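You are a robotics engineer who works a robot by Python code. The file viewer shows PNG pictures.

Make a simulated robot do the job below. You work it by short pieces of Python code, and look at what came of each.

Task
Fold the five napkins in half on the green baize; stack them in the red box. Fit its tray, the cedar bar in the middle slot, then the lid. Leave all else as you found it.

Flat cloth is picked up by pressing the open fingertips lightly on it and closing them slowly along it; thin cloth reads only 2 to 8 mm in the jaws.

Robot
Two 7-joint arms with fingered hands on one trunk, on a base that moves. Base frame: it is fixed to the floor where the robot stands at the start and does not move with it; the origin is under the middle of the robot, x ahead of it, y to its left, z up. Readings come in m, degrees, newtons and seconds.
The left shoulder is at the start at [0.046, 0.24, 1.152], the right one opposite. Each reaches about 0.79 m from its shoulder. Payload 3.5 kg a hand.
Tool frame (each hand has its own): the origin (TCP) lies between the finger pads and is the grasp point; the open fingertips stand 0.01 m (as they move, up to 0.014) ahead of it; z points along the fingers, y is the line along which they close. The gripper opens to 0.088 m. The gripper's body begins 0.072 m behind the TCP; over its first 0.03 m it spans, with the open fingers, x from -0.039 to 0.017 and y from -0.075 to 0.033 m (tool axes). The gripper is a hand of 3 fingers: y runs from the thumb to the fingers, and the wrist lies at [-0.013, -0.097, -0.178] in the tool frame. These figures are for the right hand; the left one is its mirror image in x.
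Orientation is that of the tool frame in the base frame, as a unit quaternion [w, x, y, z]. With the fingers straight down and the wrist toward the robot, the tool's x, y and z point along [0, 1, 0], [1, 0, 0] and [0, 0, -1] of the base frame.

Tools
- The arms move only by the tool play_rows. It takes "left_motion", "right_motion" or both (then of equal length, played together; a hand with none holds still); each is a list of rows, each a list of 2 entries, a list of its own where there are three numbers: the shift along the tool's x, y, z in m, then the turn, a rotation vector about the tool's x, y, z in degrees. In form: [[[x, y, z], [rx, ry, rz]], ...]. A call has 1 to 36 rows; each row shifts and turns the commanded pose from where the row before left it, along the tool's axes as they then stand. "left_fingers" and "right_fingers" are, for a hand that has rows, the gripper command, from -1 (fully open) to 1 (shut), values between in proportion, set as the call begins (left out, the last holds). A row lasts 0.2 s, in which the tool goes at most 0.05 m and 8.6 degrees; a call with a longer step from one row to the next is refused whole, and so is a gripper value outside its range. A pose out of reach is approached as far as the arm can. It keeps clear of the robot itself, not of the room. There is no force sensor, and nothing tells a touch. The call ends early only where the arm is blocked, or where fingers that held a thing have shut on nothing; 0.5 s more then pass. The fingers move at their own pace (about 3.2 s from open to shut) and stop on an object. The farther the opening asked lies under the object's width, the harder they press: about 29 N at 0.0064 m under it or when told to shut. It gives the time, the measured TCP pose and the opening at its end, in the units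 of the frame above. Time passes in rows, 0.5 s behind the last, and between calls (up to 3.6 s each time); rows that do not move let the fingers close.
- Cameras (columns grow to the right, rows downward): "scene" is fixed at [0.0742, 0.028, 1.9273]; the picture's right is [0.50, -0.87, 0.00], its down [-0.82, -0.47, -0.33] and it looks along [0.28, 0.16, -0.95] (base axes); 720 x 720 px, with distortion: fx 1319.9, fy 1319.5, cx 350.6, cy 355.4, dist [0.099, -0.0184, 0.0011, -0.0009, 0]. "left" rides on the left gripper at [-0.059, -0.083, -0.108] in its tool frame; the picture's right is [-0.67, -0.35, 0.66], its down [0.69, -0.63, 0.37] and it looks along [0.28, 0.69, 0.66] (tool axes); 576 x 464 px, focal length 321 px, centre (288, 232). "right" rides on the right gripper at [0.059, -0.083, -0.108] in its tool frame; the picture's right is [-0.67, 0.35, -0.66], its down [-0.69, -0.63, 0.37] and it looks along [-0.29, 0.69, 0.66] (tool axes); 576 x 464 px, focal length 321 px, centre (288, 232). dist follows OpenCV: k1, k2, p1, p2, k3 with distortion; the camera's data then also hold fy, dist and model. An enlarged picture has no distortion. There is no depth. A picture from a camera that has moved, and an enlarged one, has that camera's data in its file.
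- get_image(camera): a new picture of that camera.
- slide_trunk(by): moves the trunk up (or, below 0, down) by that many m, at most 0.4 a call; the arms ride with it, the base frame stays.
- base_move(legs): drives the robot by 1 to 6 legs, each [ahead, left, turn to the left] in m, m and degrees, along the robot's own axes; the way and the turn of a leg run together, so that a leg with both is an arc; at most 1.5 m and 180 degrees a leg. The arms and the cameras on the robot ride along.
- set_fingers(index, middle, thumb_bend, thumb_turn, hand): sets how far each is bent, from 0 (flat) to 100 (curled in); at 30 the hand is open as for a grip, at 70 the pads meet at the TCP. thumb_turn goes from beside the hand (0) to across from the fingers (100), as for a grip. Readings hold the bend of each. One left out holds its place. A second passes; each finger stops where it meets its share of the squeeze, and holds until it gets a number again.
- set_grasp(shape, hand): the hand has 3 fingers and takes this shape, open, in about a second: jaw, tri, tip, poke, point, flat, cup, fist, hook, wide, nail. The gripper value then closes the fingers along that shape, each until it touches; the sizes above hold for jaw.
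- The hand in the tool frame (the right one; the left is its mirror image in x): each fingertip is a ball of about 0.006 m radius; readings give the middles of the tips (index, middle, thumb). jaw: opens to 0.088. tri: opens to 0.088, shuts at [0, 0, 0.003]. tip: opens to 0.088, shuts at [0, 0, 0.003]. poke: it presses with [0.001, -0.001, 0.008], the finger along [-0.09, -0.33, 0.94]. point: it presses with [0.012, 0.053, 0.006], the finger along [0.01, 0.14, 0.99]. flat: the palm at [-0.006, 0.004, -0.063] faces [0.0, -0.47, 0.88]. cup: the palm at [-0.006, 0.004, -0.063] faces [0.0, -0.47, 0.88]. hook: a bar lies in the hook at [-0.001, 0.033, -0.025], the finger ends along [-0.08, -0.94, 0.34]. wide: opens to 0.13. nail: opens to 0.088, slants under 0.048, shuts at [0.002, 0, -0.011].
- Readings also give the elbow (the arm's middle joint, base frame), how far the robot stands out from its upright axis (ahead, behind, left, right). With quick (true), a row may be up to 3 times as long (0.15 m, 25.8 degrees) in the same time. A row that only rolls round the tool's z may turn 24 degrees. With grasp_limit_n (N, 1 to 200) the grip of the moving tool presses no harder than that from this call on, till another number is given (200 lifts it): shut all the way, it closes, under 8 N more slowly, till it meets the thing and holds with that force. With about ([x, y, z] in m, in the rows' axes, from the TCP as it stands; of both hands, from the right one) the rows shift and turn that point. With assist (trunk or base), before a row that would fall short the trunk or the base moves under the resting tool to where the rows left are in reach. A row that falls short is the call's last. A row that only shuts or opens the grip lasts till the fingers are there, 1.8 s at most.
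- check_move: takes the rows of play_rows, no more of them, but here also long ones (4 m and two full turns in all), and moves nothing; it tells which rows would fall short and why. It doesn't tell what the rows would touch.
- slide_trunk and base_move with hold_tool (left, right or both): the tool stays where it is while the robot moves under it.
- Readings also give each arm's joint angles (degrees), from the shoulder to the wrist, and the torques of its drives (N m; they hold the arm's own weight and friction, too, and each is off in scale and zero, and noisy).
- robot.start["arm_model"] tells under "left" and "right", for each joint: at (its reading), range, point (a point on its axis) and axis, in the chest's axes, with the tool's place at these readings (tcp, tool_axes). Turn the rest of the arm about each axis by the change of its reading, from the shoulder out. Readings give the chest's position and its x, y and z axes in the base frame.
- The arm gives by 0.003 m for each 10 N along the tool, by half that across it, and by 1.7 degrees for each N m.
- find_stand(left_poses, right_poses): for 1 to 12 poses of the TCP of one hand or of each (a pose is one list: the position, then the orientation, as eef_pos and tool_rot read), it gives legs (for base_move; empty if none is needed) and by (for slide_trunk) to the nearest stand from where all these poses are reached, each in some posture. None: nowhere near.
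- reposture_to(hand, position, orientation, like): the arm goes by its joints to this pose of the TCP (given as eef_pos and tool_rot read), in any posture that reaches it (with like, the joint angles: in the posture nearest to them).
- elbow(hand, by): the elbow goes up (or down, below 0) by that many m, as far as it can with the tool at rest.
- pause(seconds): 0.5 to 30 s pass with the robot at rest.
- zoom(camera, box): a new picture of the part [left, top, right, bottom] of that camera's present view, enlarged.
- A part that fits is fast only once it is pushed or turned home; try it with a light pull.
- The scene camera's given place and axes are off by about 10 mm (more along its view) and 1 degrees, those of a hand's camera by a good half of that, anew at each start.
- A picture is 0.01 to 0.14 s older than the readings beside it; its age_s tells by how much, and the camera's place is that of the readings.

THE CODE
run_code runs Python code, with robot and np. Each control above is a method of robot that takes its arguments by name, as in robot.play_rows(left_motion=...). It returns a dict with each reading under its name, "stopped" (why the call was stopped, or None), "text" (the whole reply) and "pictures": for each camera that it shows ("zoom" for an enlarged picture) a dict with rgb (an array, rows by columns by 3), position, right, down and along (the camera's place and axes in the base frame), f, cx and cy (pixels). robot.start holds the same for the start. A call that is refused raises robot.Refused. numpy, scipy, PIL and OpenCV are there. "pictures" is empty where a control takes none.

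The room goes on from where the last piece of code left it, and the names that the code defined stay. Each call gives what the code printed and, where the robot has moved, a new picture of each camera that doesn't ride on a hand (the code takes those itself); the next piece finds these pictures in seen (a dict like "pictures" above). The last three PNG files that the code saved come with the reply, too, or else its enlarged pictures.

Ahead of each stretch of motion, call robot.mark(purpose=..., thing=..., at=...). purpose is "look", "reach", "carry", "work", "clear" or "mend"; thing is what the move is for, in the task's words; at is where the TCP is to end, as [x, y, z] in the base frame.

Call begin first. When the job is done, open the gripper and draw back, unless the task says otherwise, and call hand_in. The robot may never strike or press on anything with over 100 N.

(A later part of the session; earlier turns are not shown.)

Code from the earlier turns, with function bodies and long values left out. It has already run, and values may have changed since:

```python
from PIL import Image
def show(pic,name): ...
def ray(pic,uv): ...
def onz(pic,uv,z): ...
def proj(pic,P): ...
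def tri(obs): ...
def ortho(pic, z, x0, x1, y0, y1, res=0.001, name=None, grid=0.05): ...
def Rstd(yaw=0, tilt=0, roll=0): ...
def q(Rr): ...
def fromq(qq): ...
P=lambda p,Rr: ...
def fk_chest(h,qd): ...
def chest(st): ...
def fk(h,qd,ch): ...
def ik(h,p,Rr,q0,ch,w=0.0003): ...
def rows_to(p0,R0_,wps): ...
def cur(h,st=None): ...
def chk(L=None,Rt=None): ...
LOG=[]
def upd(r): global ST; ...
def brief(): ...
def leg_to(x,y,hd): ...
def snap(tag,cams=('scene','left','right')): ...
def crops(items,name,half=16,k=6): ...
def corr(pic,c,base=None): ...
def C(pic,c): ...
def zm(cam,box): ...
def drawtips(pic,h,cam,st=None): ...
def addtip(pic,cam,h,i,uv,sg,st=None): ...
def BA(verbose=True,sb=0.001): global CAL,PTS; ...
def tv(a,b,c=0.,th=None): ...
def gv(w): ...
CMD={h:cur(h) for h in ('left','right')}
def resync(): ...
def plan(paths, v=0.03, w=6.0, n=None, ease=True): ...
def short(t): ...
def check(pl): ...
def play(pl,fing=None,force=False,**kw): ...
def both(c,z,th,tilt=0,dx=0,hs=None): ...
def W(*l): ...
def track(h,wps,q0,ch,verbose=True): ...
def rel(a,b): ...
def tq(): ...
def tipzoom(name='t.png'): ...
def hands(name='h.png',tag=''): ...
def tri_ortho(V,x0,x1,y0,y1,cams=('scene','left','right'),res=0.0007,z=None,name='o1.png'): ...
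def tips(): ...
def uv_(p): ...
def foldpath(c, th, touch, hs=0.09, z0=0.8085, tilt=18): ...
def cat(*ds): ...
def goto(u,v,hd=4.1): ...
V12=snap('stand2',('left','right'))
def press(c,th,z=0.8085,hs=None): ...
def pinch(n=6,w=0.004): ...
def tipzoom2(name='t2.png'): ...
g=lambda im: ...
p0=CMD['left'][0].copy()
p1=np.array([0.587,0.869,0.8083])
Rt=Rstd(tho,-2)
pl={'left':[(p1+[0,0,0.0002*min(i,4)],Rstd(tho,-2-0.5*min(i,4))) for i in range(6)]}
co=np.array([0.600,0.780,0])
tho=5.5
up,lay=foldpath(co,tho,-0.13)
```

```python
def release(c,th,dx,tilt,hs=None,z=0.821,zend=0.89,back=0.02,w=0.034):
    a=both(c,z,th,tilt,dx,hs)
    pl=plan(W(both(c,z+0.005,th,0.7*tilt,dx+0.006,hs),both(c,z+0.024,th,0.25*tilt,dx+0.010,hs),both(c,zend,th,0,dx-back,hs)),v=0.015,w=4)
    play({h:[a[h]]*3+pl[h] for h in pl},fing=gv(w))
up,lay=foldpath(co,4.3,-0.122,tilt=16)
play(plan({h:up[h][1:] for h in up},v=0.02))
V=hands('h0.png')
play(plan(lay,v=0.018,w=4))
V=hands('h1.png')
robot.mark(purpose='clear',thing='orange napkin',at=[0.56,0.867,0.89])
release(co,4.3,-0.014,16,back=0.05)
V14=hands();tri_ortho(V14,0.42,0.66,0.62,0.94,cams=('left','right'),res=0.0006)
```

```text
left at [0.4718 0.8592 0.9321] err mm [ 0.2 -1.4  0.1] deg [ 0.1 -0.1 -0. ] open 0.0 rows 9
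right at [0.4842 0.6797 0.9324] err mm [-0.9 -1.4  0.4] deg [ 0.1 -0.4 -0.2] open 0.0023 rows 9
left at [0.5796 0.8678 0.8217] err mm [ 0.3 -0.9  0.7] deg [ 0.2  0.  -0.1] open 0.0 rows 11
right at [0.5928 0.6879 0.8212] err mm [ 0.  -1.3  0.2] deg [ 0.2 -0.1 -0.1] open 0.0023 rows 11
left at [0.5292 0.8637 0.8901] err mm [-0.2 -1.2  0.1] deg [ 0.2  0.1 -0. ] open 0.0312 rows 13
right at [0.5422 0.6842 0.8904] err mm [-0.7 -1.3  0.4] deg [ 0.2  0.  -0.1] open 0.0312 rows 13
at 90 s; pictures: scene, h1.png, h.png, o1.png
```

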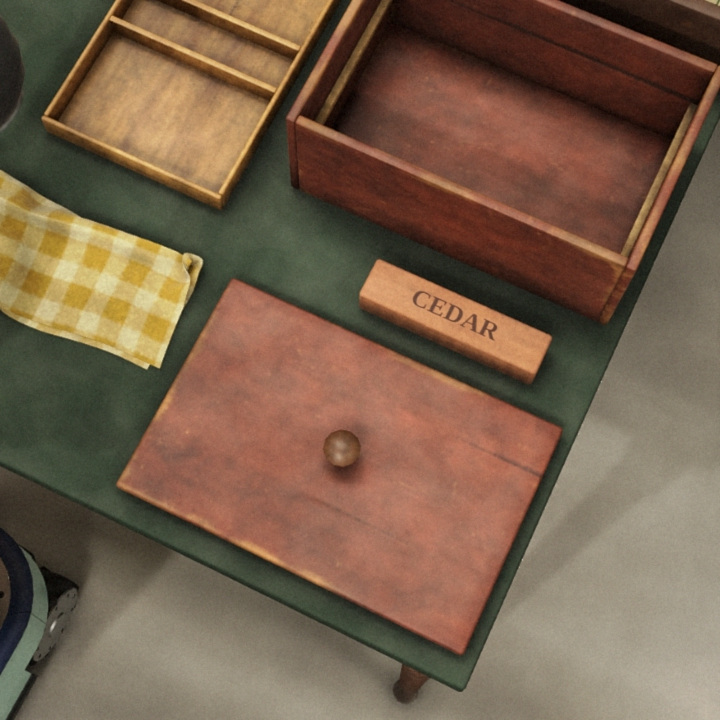

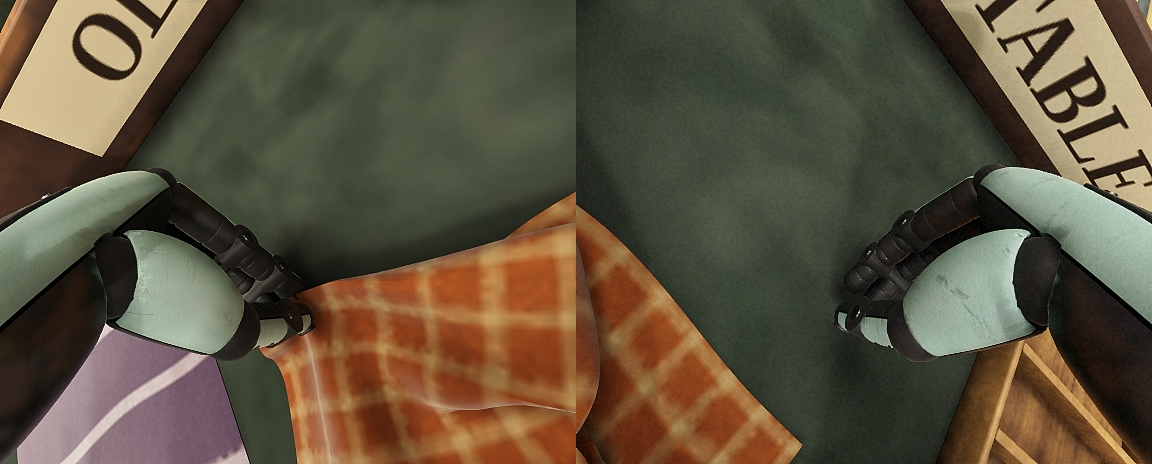

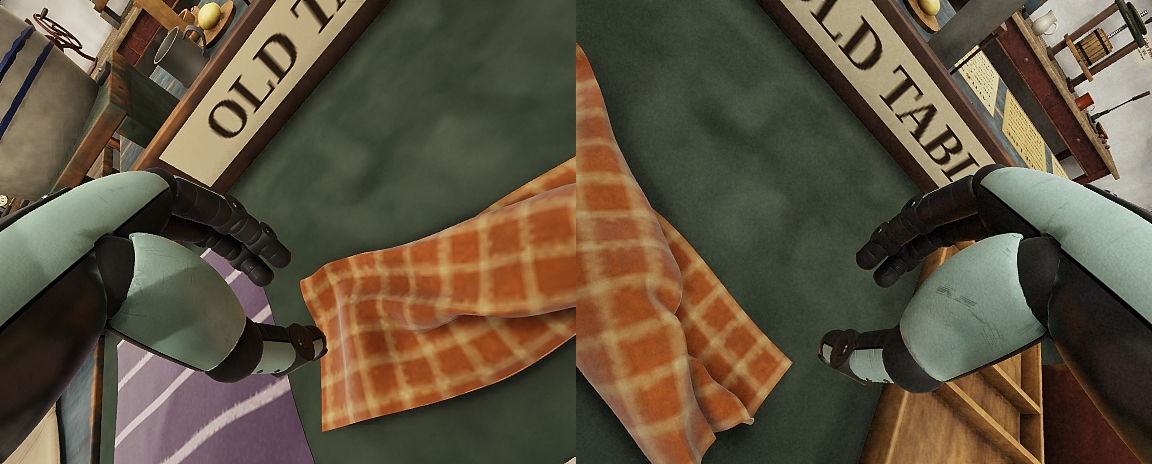

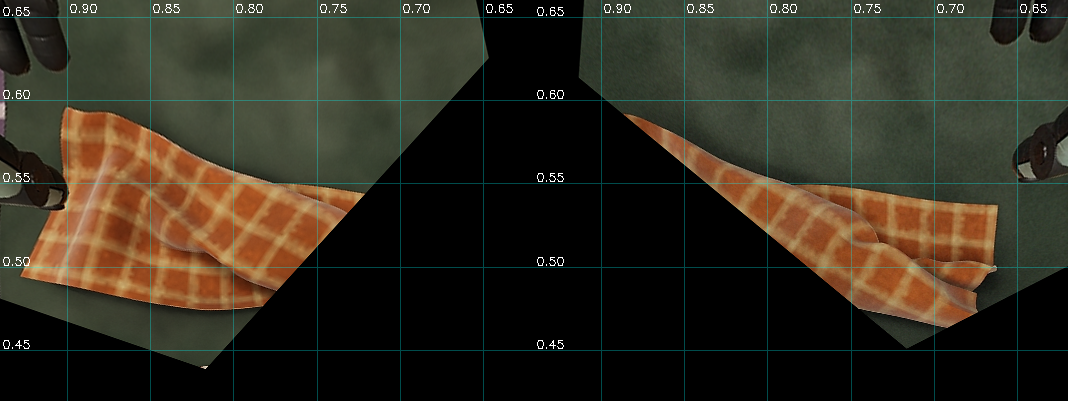

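View /workdir/runs/start0/h0.png

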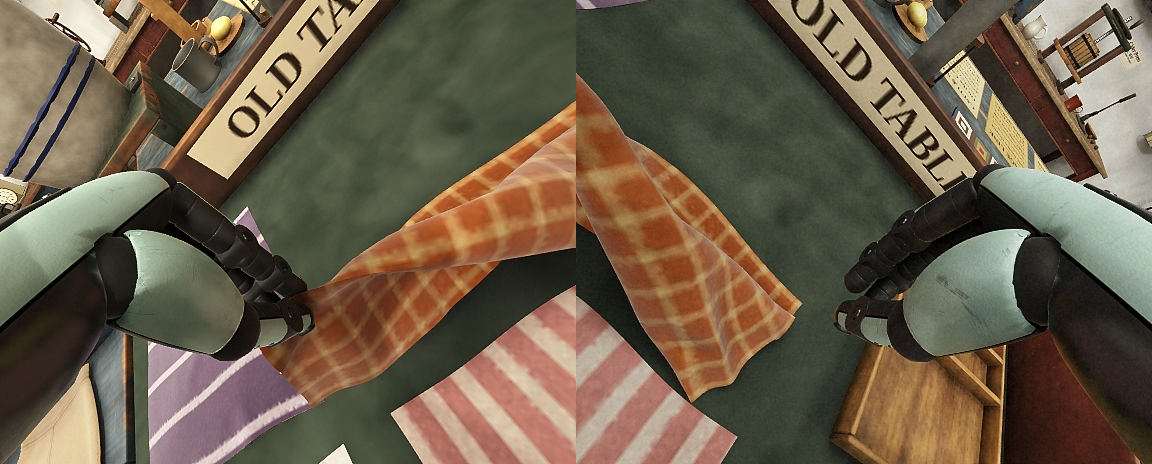

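```python
a=zm('right',[0,230,290,464]);b=zm('left',[286,150,576,384])
Image.fromarray(np.hstack([b['rgb'],a['rgb']])).save('z.png')
print(LOG[-3]['st']['right_eef_pos'])
tri_ortho(LOG[-3],0.42,0.66,0.62,0.94,cams=('left','right'),res=0.0006,name='o2.png')
```

```text
[0.4842, 0.6797, 0.9324]
at 90 s; pictures: z.png, o2.png
```

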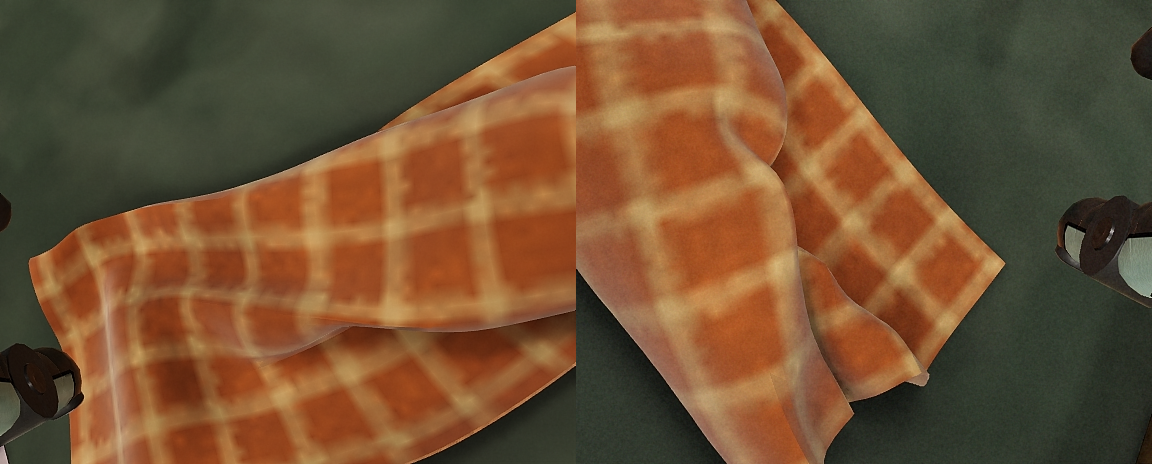

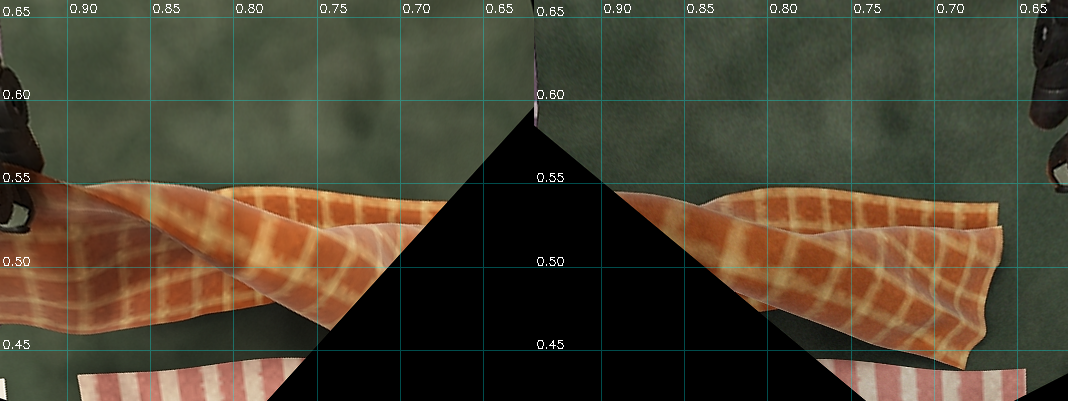

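```python
robot.mark(purpose='mend',thing='orange napkin',at=[0.47,0.70,0.811])
pl=plan({'left':[(np.array([0.573,0.876,0.86]),Rstd(-5,0))],'right':[(np.array([0.455,0.695,0.865]),Rstd(4,0))]},v=0.025)
play(pl)
V15=hands();tri_ortho(V15,0.40,0.64,0.62,0.94,cams=('left','right'),res=0.0006,z=0.806)
show(zm('right',[60,120,360,420]),'z.png')
```

```text
left at [0.5734 0.8747 0.8611] err mm [ 0.4 -1.3  1.1] deg [ 0.2 -0.   0.1] open 0.0312 rows 5
right at [0.4539 0.6938 0.8652] err mm [-1.1 -1.2  0.2] deg [ 0.3 -0.2  0.1] open 0.0312 rows 5
at 92 s; pictures: scene, h.png, o1.png, z.png
```

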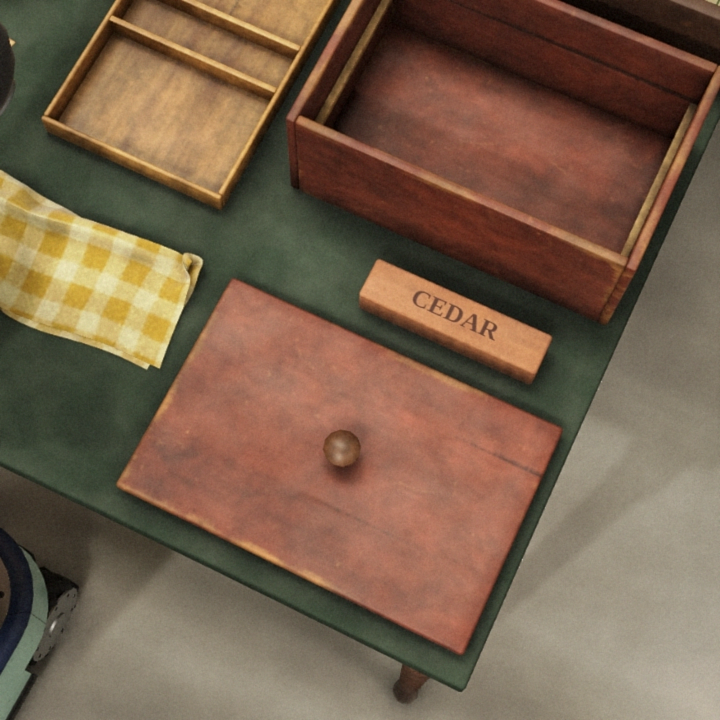

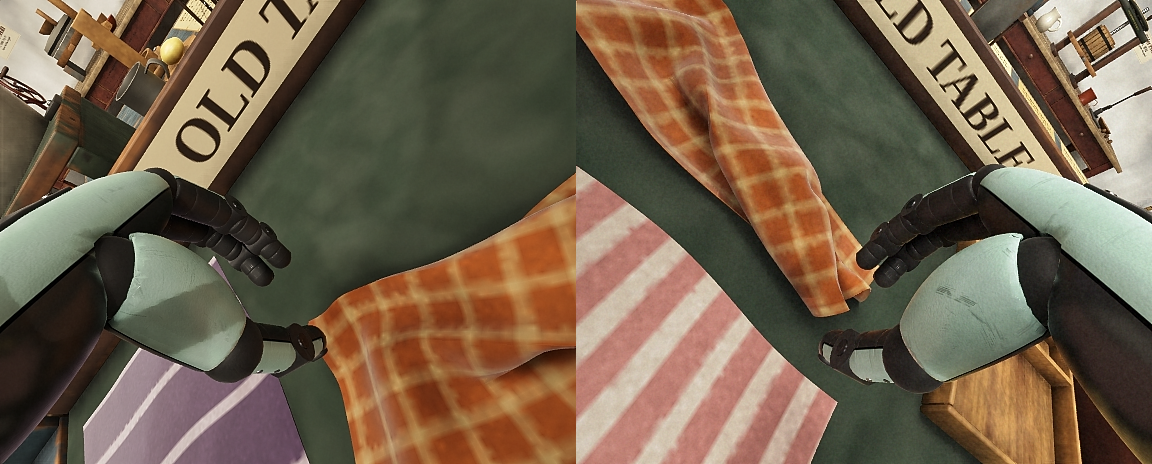

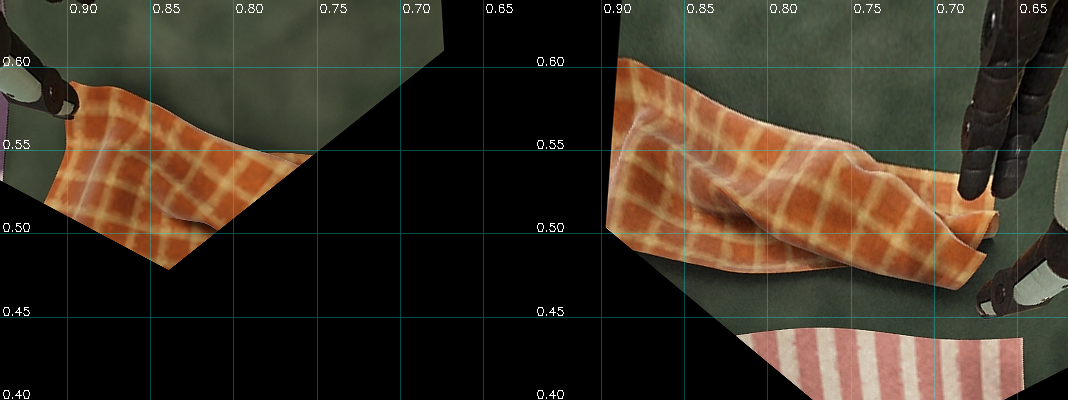

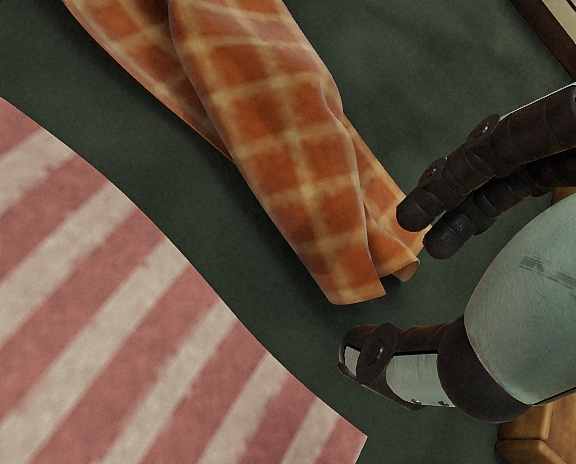

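```python
za=zm('right',[0,0,200,160]);zb=zm('right',[100,100,300,260]);zc=zm('right',[170,200,330,330]);zd=zm('left',[286,230,576,464])
Image.fromarray(np.vstack([np.hstack([za['rgb'],zb['rgb']]),np.hstack([zd['rgb'],zc['rgb']])])).save('z.png')
ortho(C(V15['right'],'R'),0.808,0.44,0.62,0.63,0.92,res=0.00025,name='o1.png')
ortho(C(V12['right'],'R'),0.802,0.45,0.76,0.63,0.94,res=0.0004,name='o2.png');
```

```text
at 92 s; pictures: z.png, o1.png, o2.png
```

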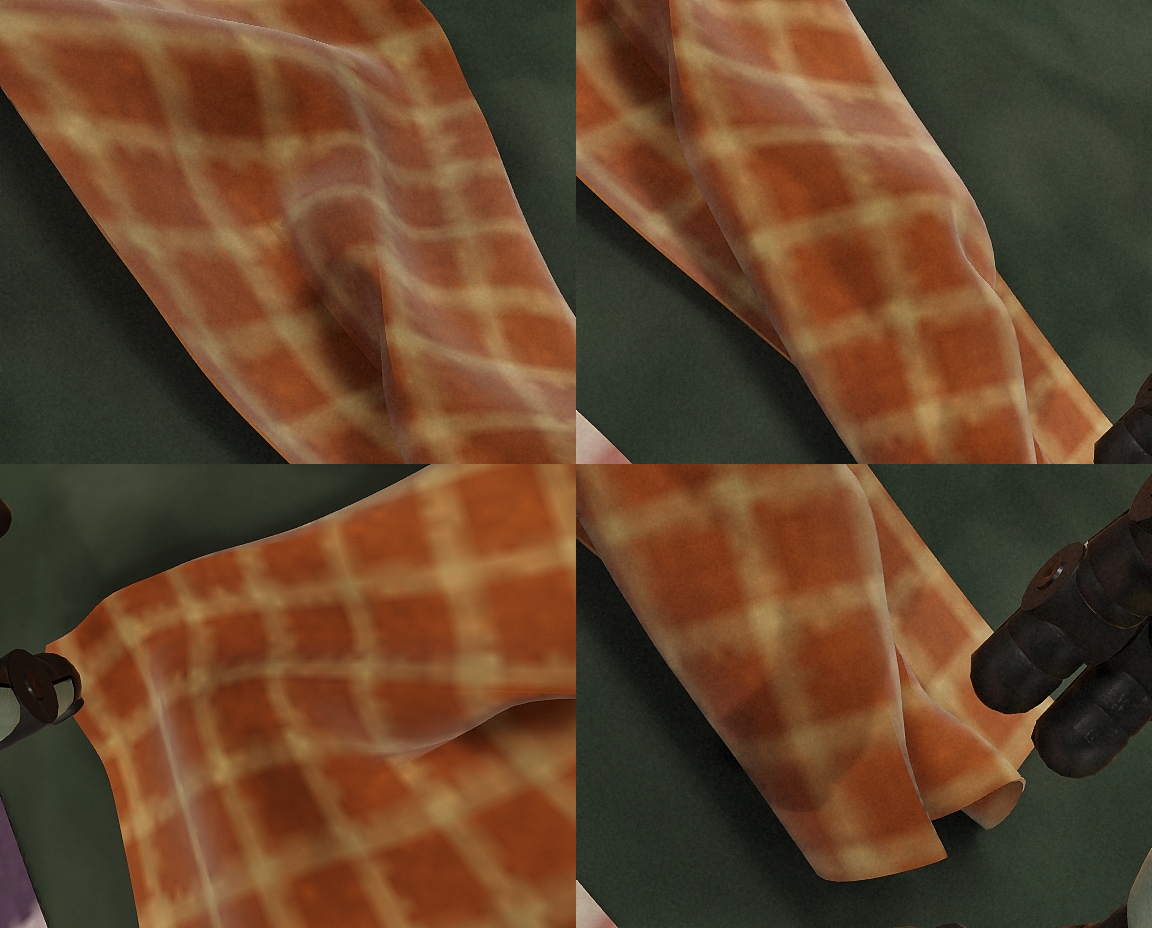

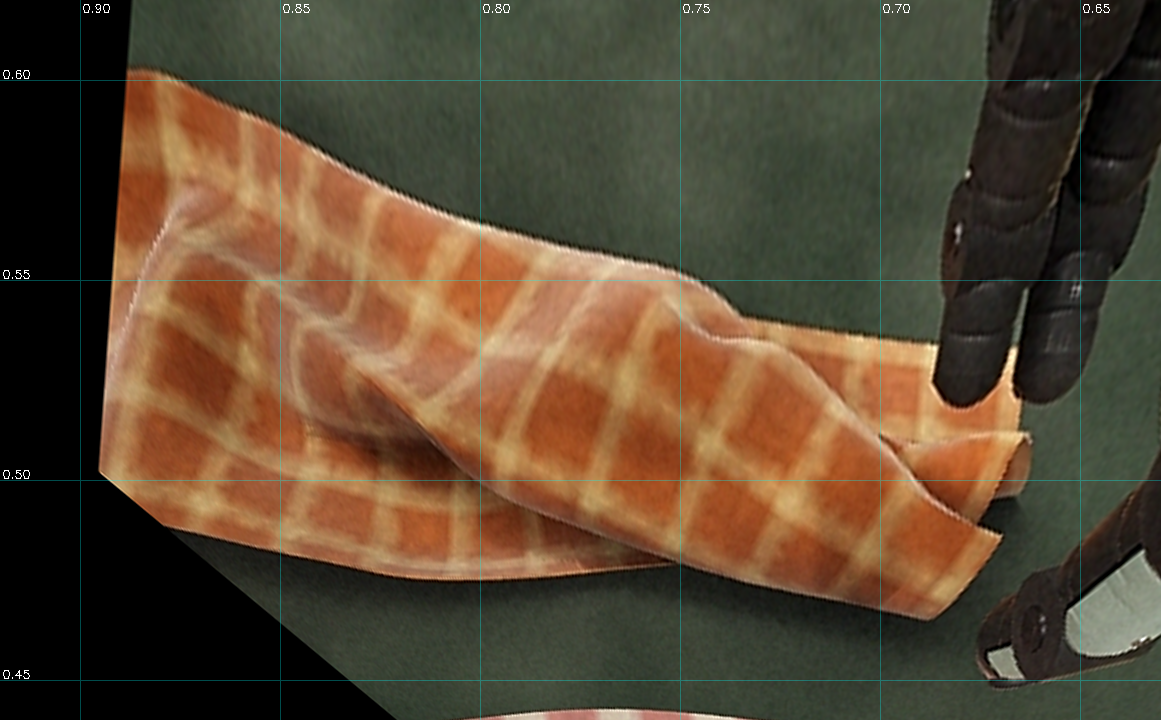

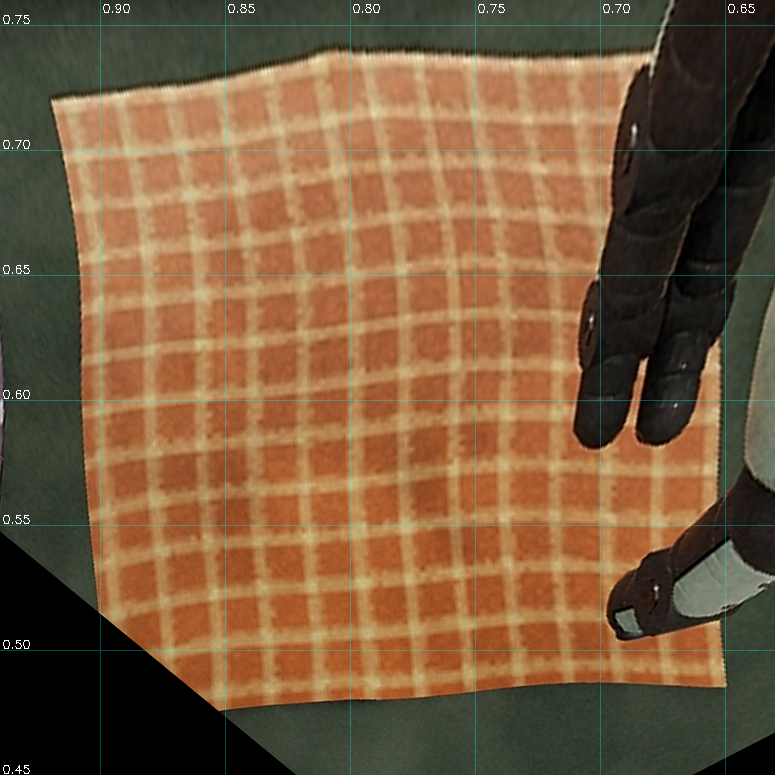

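```python
A=C(V14['right'],'R');B=C(zc,'R')
crops([(V14['right'],(139,434),'a'),(V14['right'],(177,421),'b'),(V14['right'],(215,363),'c'),(zc,(946-576,857-464),'a'),(zc,(1022-576,780-464),'b')],'c.png',half=24,k=4)
print('top crest',tri([(A,(139.5,434)),(B,(946-576,857-464))]))
print('second crest',tri([(A,(177.5,421)),(B,(1022-576,780-464))]))
for z in (0.802,0.808,0.814): print(z,'near end',onz(B,(822-576,878-464),z),'L5 at edge',onz(B,(858-576,872-464),z),'far corner',onz(A,(215,363),z))
```

```text
top crest (array([0.4835, 0.6749, 0.8114]), [0.0037, 0.0037])
second crest (array([0.4949, 0.6724, 0.8271]), [0.0005, 0.0005])
0.802 near end [0.4687 0.6851 0.802 ] L5 at edge [0.4745 0.6801 0.802 ] far corner [0.5367 0.662  0.802 ]
0.808 near end [0.4653 0.6873 0.808 ] L5 at edge [0.4708 0.6824 0.808 ] far corner [0.5343 0.6643 0.808 ]
0.814 near end [0.4618 0.6895 0.814 ] L5 at edge [0.4671 0.6848 0.814 ] far corner [0.5319 0.6666 0.814 ]
at 92 s; pictures: c.png
```

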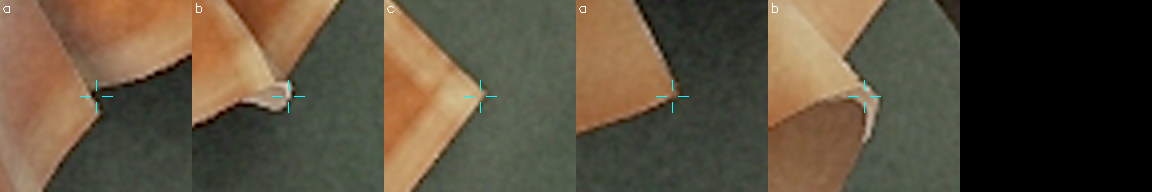

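```python
gl=np.array([0.577,0.876,0.8083]);gr=np.array([0.482,0.690,0.819])
pl=plan({'left':[(gl+[0,0,0.025],Rstd(-10,-1)),(gl,Rstd(-10,-1.5))],'right':[(gr+[0,0,0.03],Rstd(-5,0)),(gr,Rstd(-5,0))]},v=0.01)
play(pl,fing={'left':gv(0.028),'right':gv(0.040)});tq()
V=hands('h0.png');tipzoom('t0.png')
```

```text
left at [0.5767 0.8745 0.8118] err mm [-0.3 -1.5  3.5] deg [0.2 0.3 0. ] open 0.0285 rows 8
right at [0.4812 0.6892 0.819 ] err mm [-0.8 -0.8 -0. ] deg [0.1 0.2 0.1] open 0.0372 rows 8
tq L [11.89, 2.7, 3.03, 1.48, 0.09, -0.2, 0.06] R [13.72, 3.95, 5.12, -1.82, -0.33, 0.01, 0.07]
at 94 s; pictures: scene, h0.png, t0.png
```

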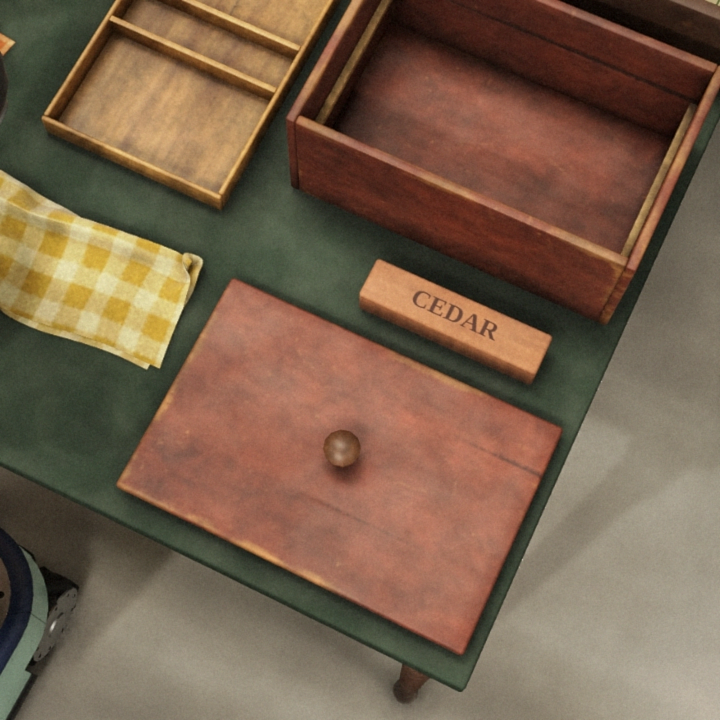

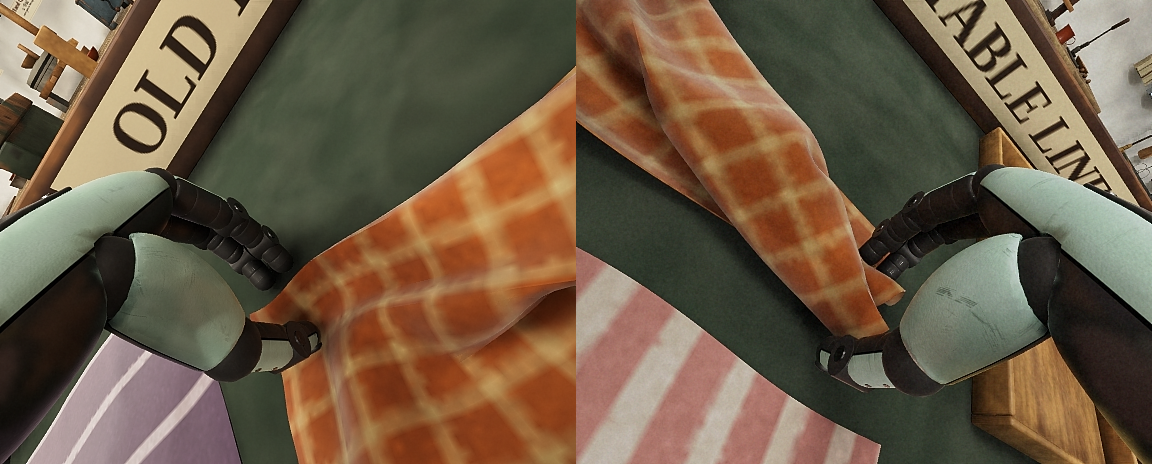

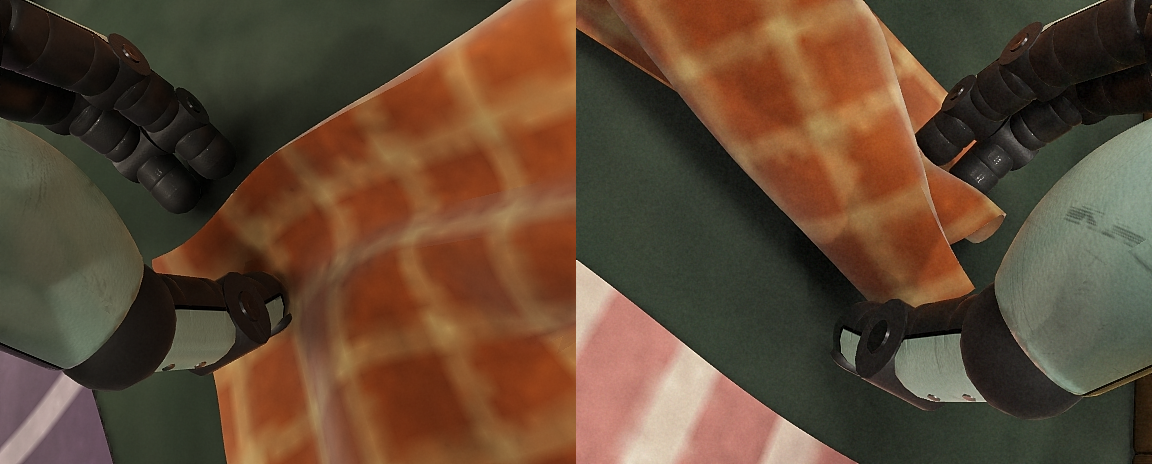

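```python
n=7
pl={'left':[(gl+[-0.001*min(i,3),0,0.0002*min(i,4)],Rstd(-10,-1.5-0.6*min(i,4))) for i in range(n)],'right':[(gr,Rstd(-5,0))]*n}
play(pl,fing=gv(0.004));tips()
V=hands();tipzoom();tipzoom2()
```

```text
left at [0.5741 0.8749 0.8118] err mm [ 0.1 -1.1  2.7] deg [ 0.2 -0.3 -0.1] open 0.0 rows 7
right at [0.4813 0.6893 0.8192] err mm [-0.7 -0.7  0.2] deg [0.1 0.2 0.1] open 0.0023 rows 7
L [[-0.0054, 0.0044, 0.0037], [0.0083, 0.0037, 0.0035], [0.0001, -0.0072, 0.0021]] [69.0, 71.0, 68.0, 100.0] 
R [[0.005, 0.007, 0.0032], [-0.009, 0.0061, 0.0047], [0.0001, -0.008, 0.0027]] [69.0, 70.0, 68.0, 100.0]
at 97 s; pictures: scene, h.png, t.png, t2.png
```

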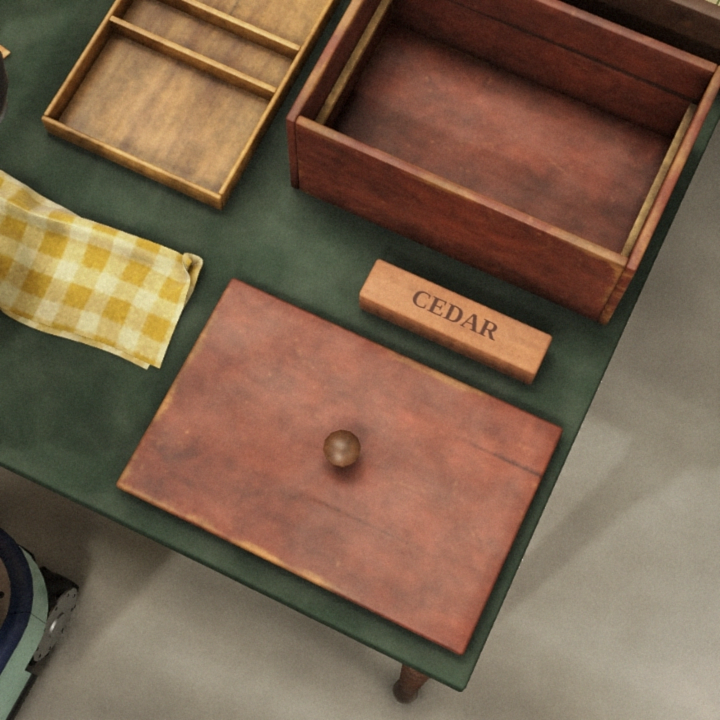

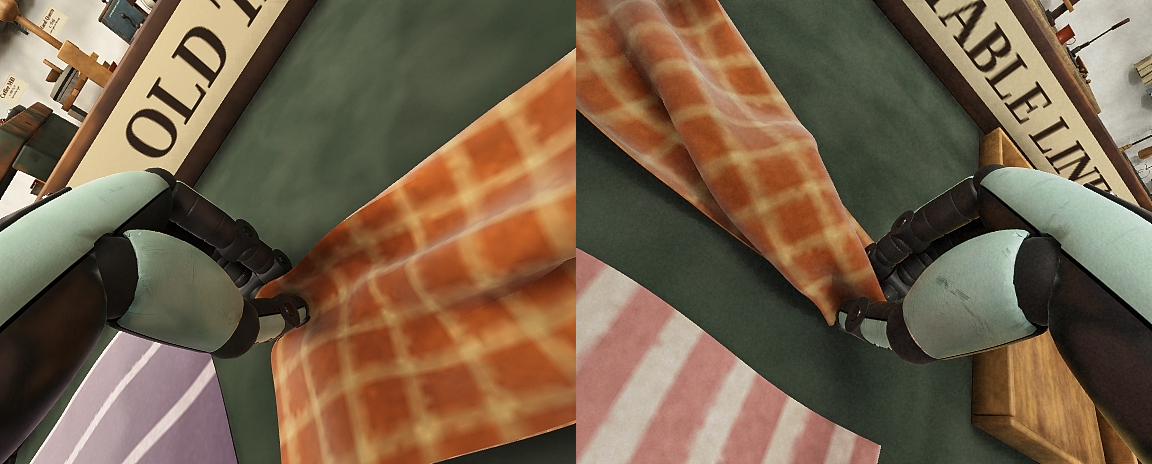

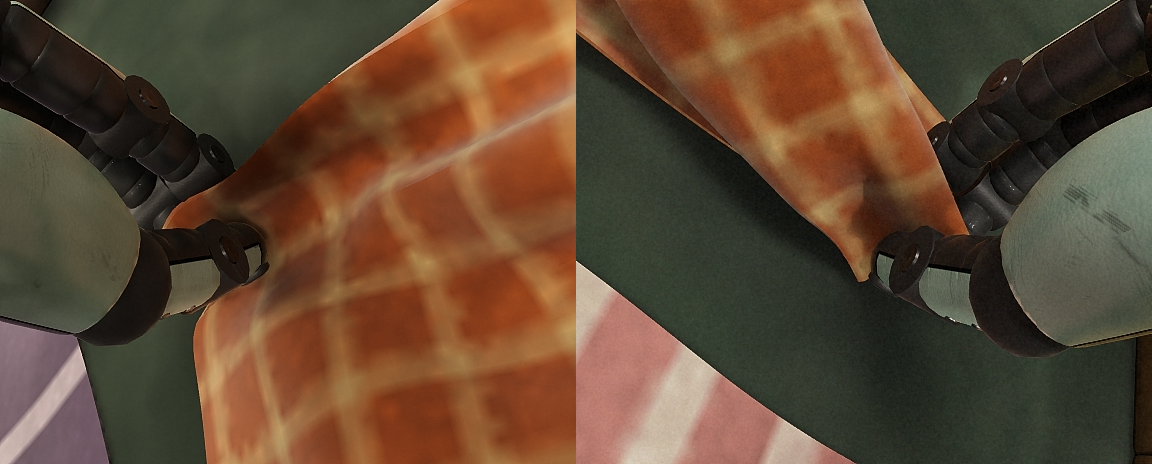

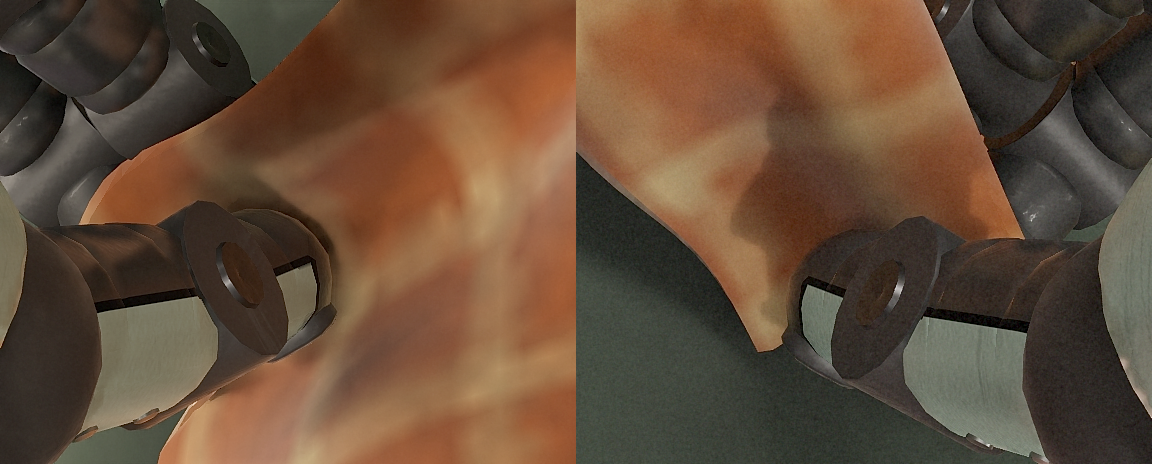

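```python
c4=np.array([0.483,0.782,0]);h4=0.097
mid={'left':(np.array([0.555,0.877,0.87]),Rstd(-5,-2)),'right':(np.array([0.487,0.688,0.875]),Rstd(-2,0))}
play(plan(W(mid,both(c4,0.925,2,0,0.02,h4),both(c4,0.945,4.2,0,0,h4)),v=0.018));tips()
V=hands();
```

```text
left at [0.476  0.8777 0.9455] err mm [ 0.1 -1.   0.5] deg [ 0.  -0.2 -0.1] open 0.0 rows 12
right at [0.4895 0.6837 0.9454] err mm [-0.6 -1.6  0.4] deg [ 0.2 -0.1 -0.2] open 0.0011 rows 12
L [[-0.0048, 0.0029, 0.0039], [0.0086, 0.0017, 0.0035], [-0.0002, -0.0093, 0.0031]] [70.0, 71.0, 68.0, 100.0] 
R [[0.005, 0.007, 0.0032], [-0.0101, 0.0054, 0.0041], [0.0006, -0.0079, 0.0036]] [70.0, 70.0, 69.0, 100.0]
at 101 s; pictures: scene, h.png
```

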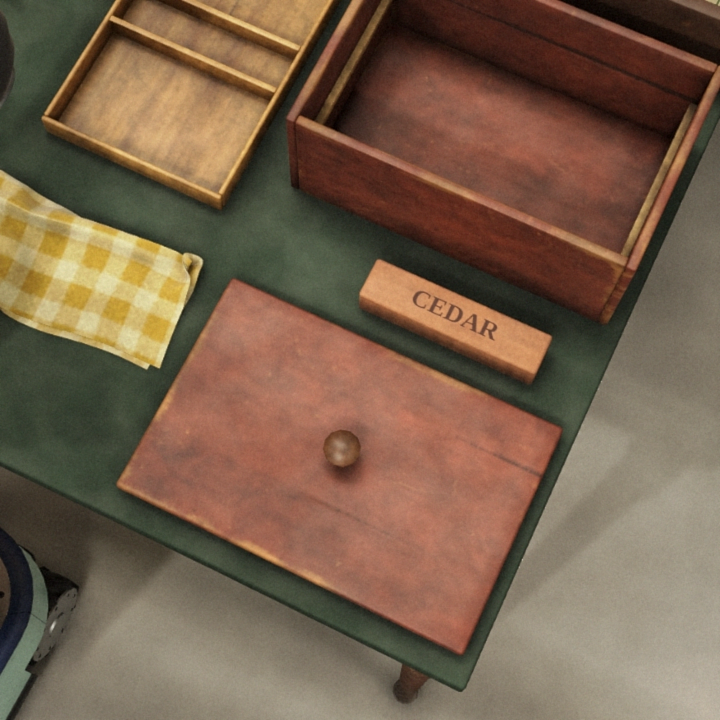

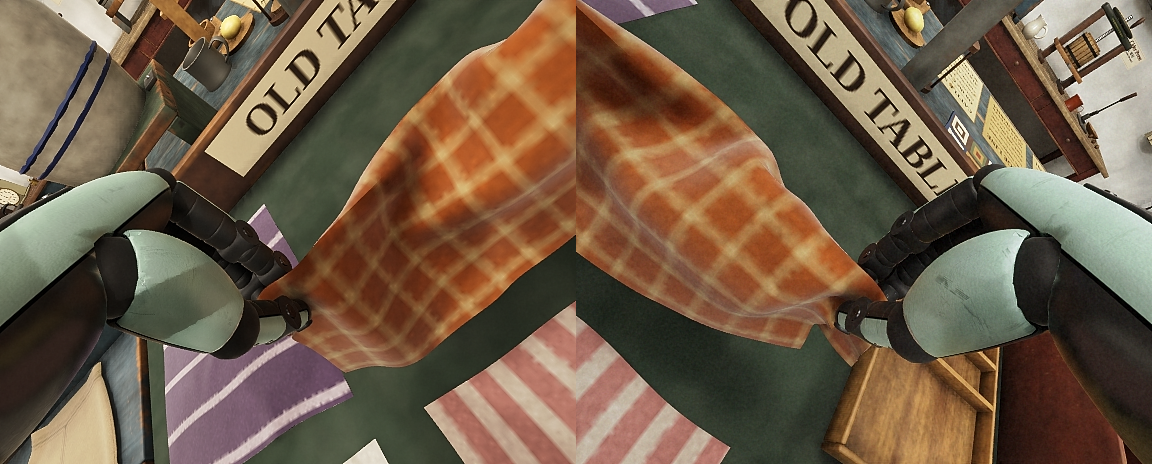

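```python
robot.mark(purpose='work',thing='orange napkin',at=[0.578,0.886,0.823])
lay=W(both(c4,0.912,4.2,0,-0.004,h4),both(c4,0.88,4.2,5,0.018,h4),both(c4,0.846,4.2,11,0.06,h4),both(c4,0.823,4.2,16,0.10,h4))
play(plan(lay,v=0.018,w=4))
V=hands('h1.png')
robot.mark(purpose='clear',thing='orange napkin',at=[0.53,0.88,0.89])
release(c4,4.2,0.10,16,hs=h4,z=0.823,back=0.06)
V16=hands();tri_ortho(V16,0.42,0.66,0.62,0.94,cams=('left','right'),res=0.0006)
```

```text
left at [0.5758 0.885  0.8238] err mm [ 0.2 -1.1  0.8] deg [0.  0.  0.1] open 0.0 rows 12
right at [0.589  0.6917 0.823 ] err mm [-0.8 -0.9 -0. ] deg [ 0.2  0.1 -0.1] open 0.0011 rows 12
left at [0.5152 0.8806 0.8906] err mm [-0.6 -1.1  0.6] deg [ 0.4 -0.1  0.1] open 0.0327 rows 13
right at [0.5293 0.6866 0.8902] err mm [-0.7 -1.6  0.2] deg [ 0.2  0.  -0.3] open 0.0327 rows 13
at 109 s; pictures: scene, h1.png, h.png, o1.png
```

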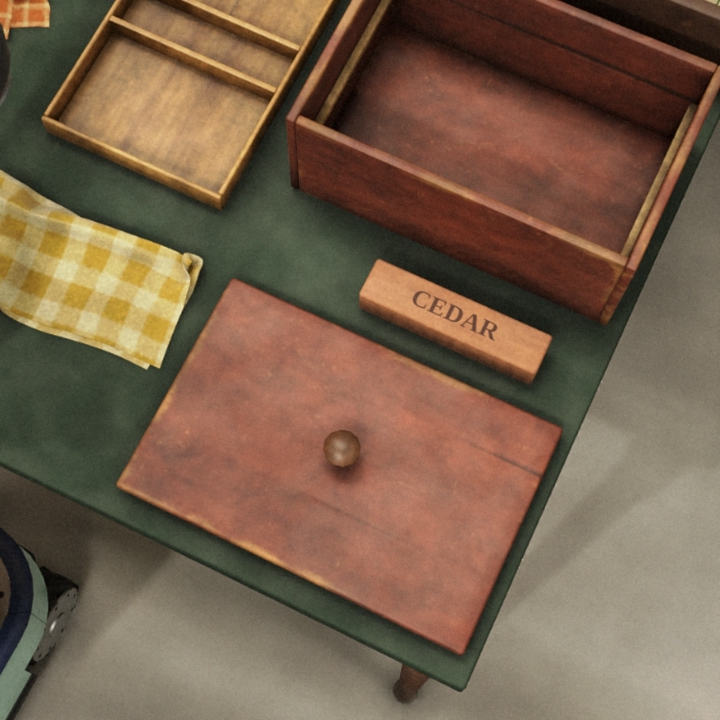

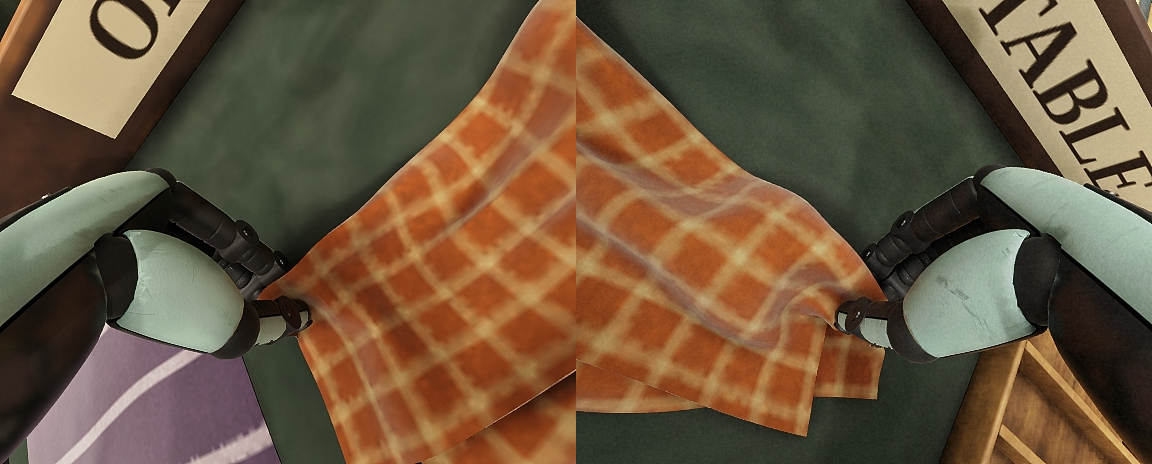

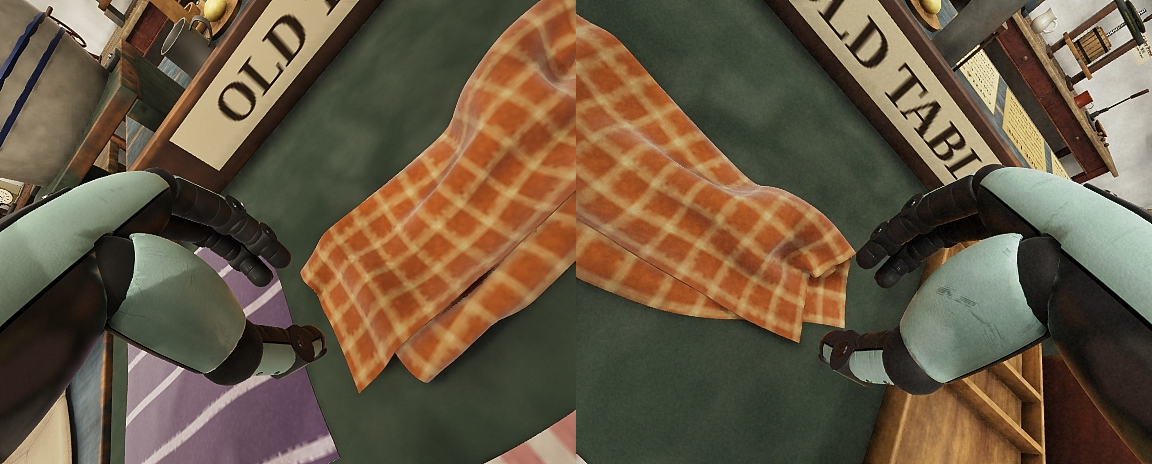

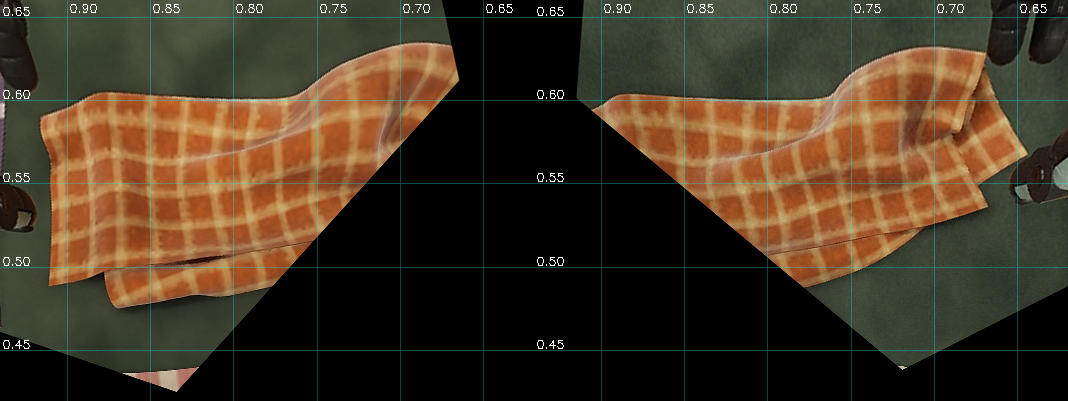

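```python
robot.mark(purpose='mend',thing='orange napkin',at=[0.516,0.893,0.811])
gl=np.array([0.516,0.893,0.8083]);gr=np.array([0.549,0.690,0.8083]);RL=Rstd(3,-2);RR=Rstd(15,-2)
play(plan({'left':[(gl+[0,0,0.03],RL)],'right':[(gr+[0,0,0.03],RR)]},v=0.015,w=3),fing={'left':gv(0.03),'right':gv(0.024)})
V=hands();tipzoom();tri_ortho(V,0.45,0.64,0.62,0.94,cams=('left','right'),res=0.0005)
```

```text
left at [0.5159 0.8918 0.8386] err mm [-0.1 -1.2  0.3] deg [ 0.3  0.1 -0.2] open 0.0296 rows 5
right at [0.5485 0.6893 0.8384] err mm [-0.5 -0.7  0.1] deg [ 0.2  0.1 -0. ] open 0.0243 rows 5
at 110 s; pictures: scene, h.png, t.png, o1.png
```

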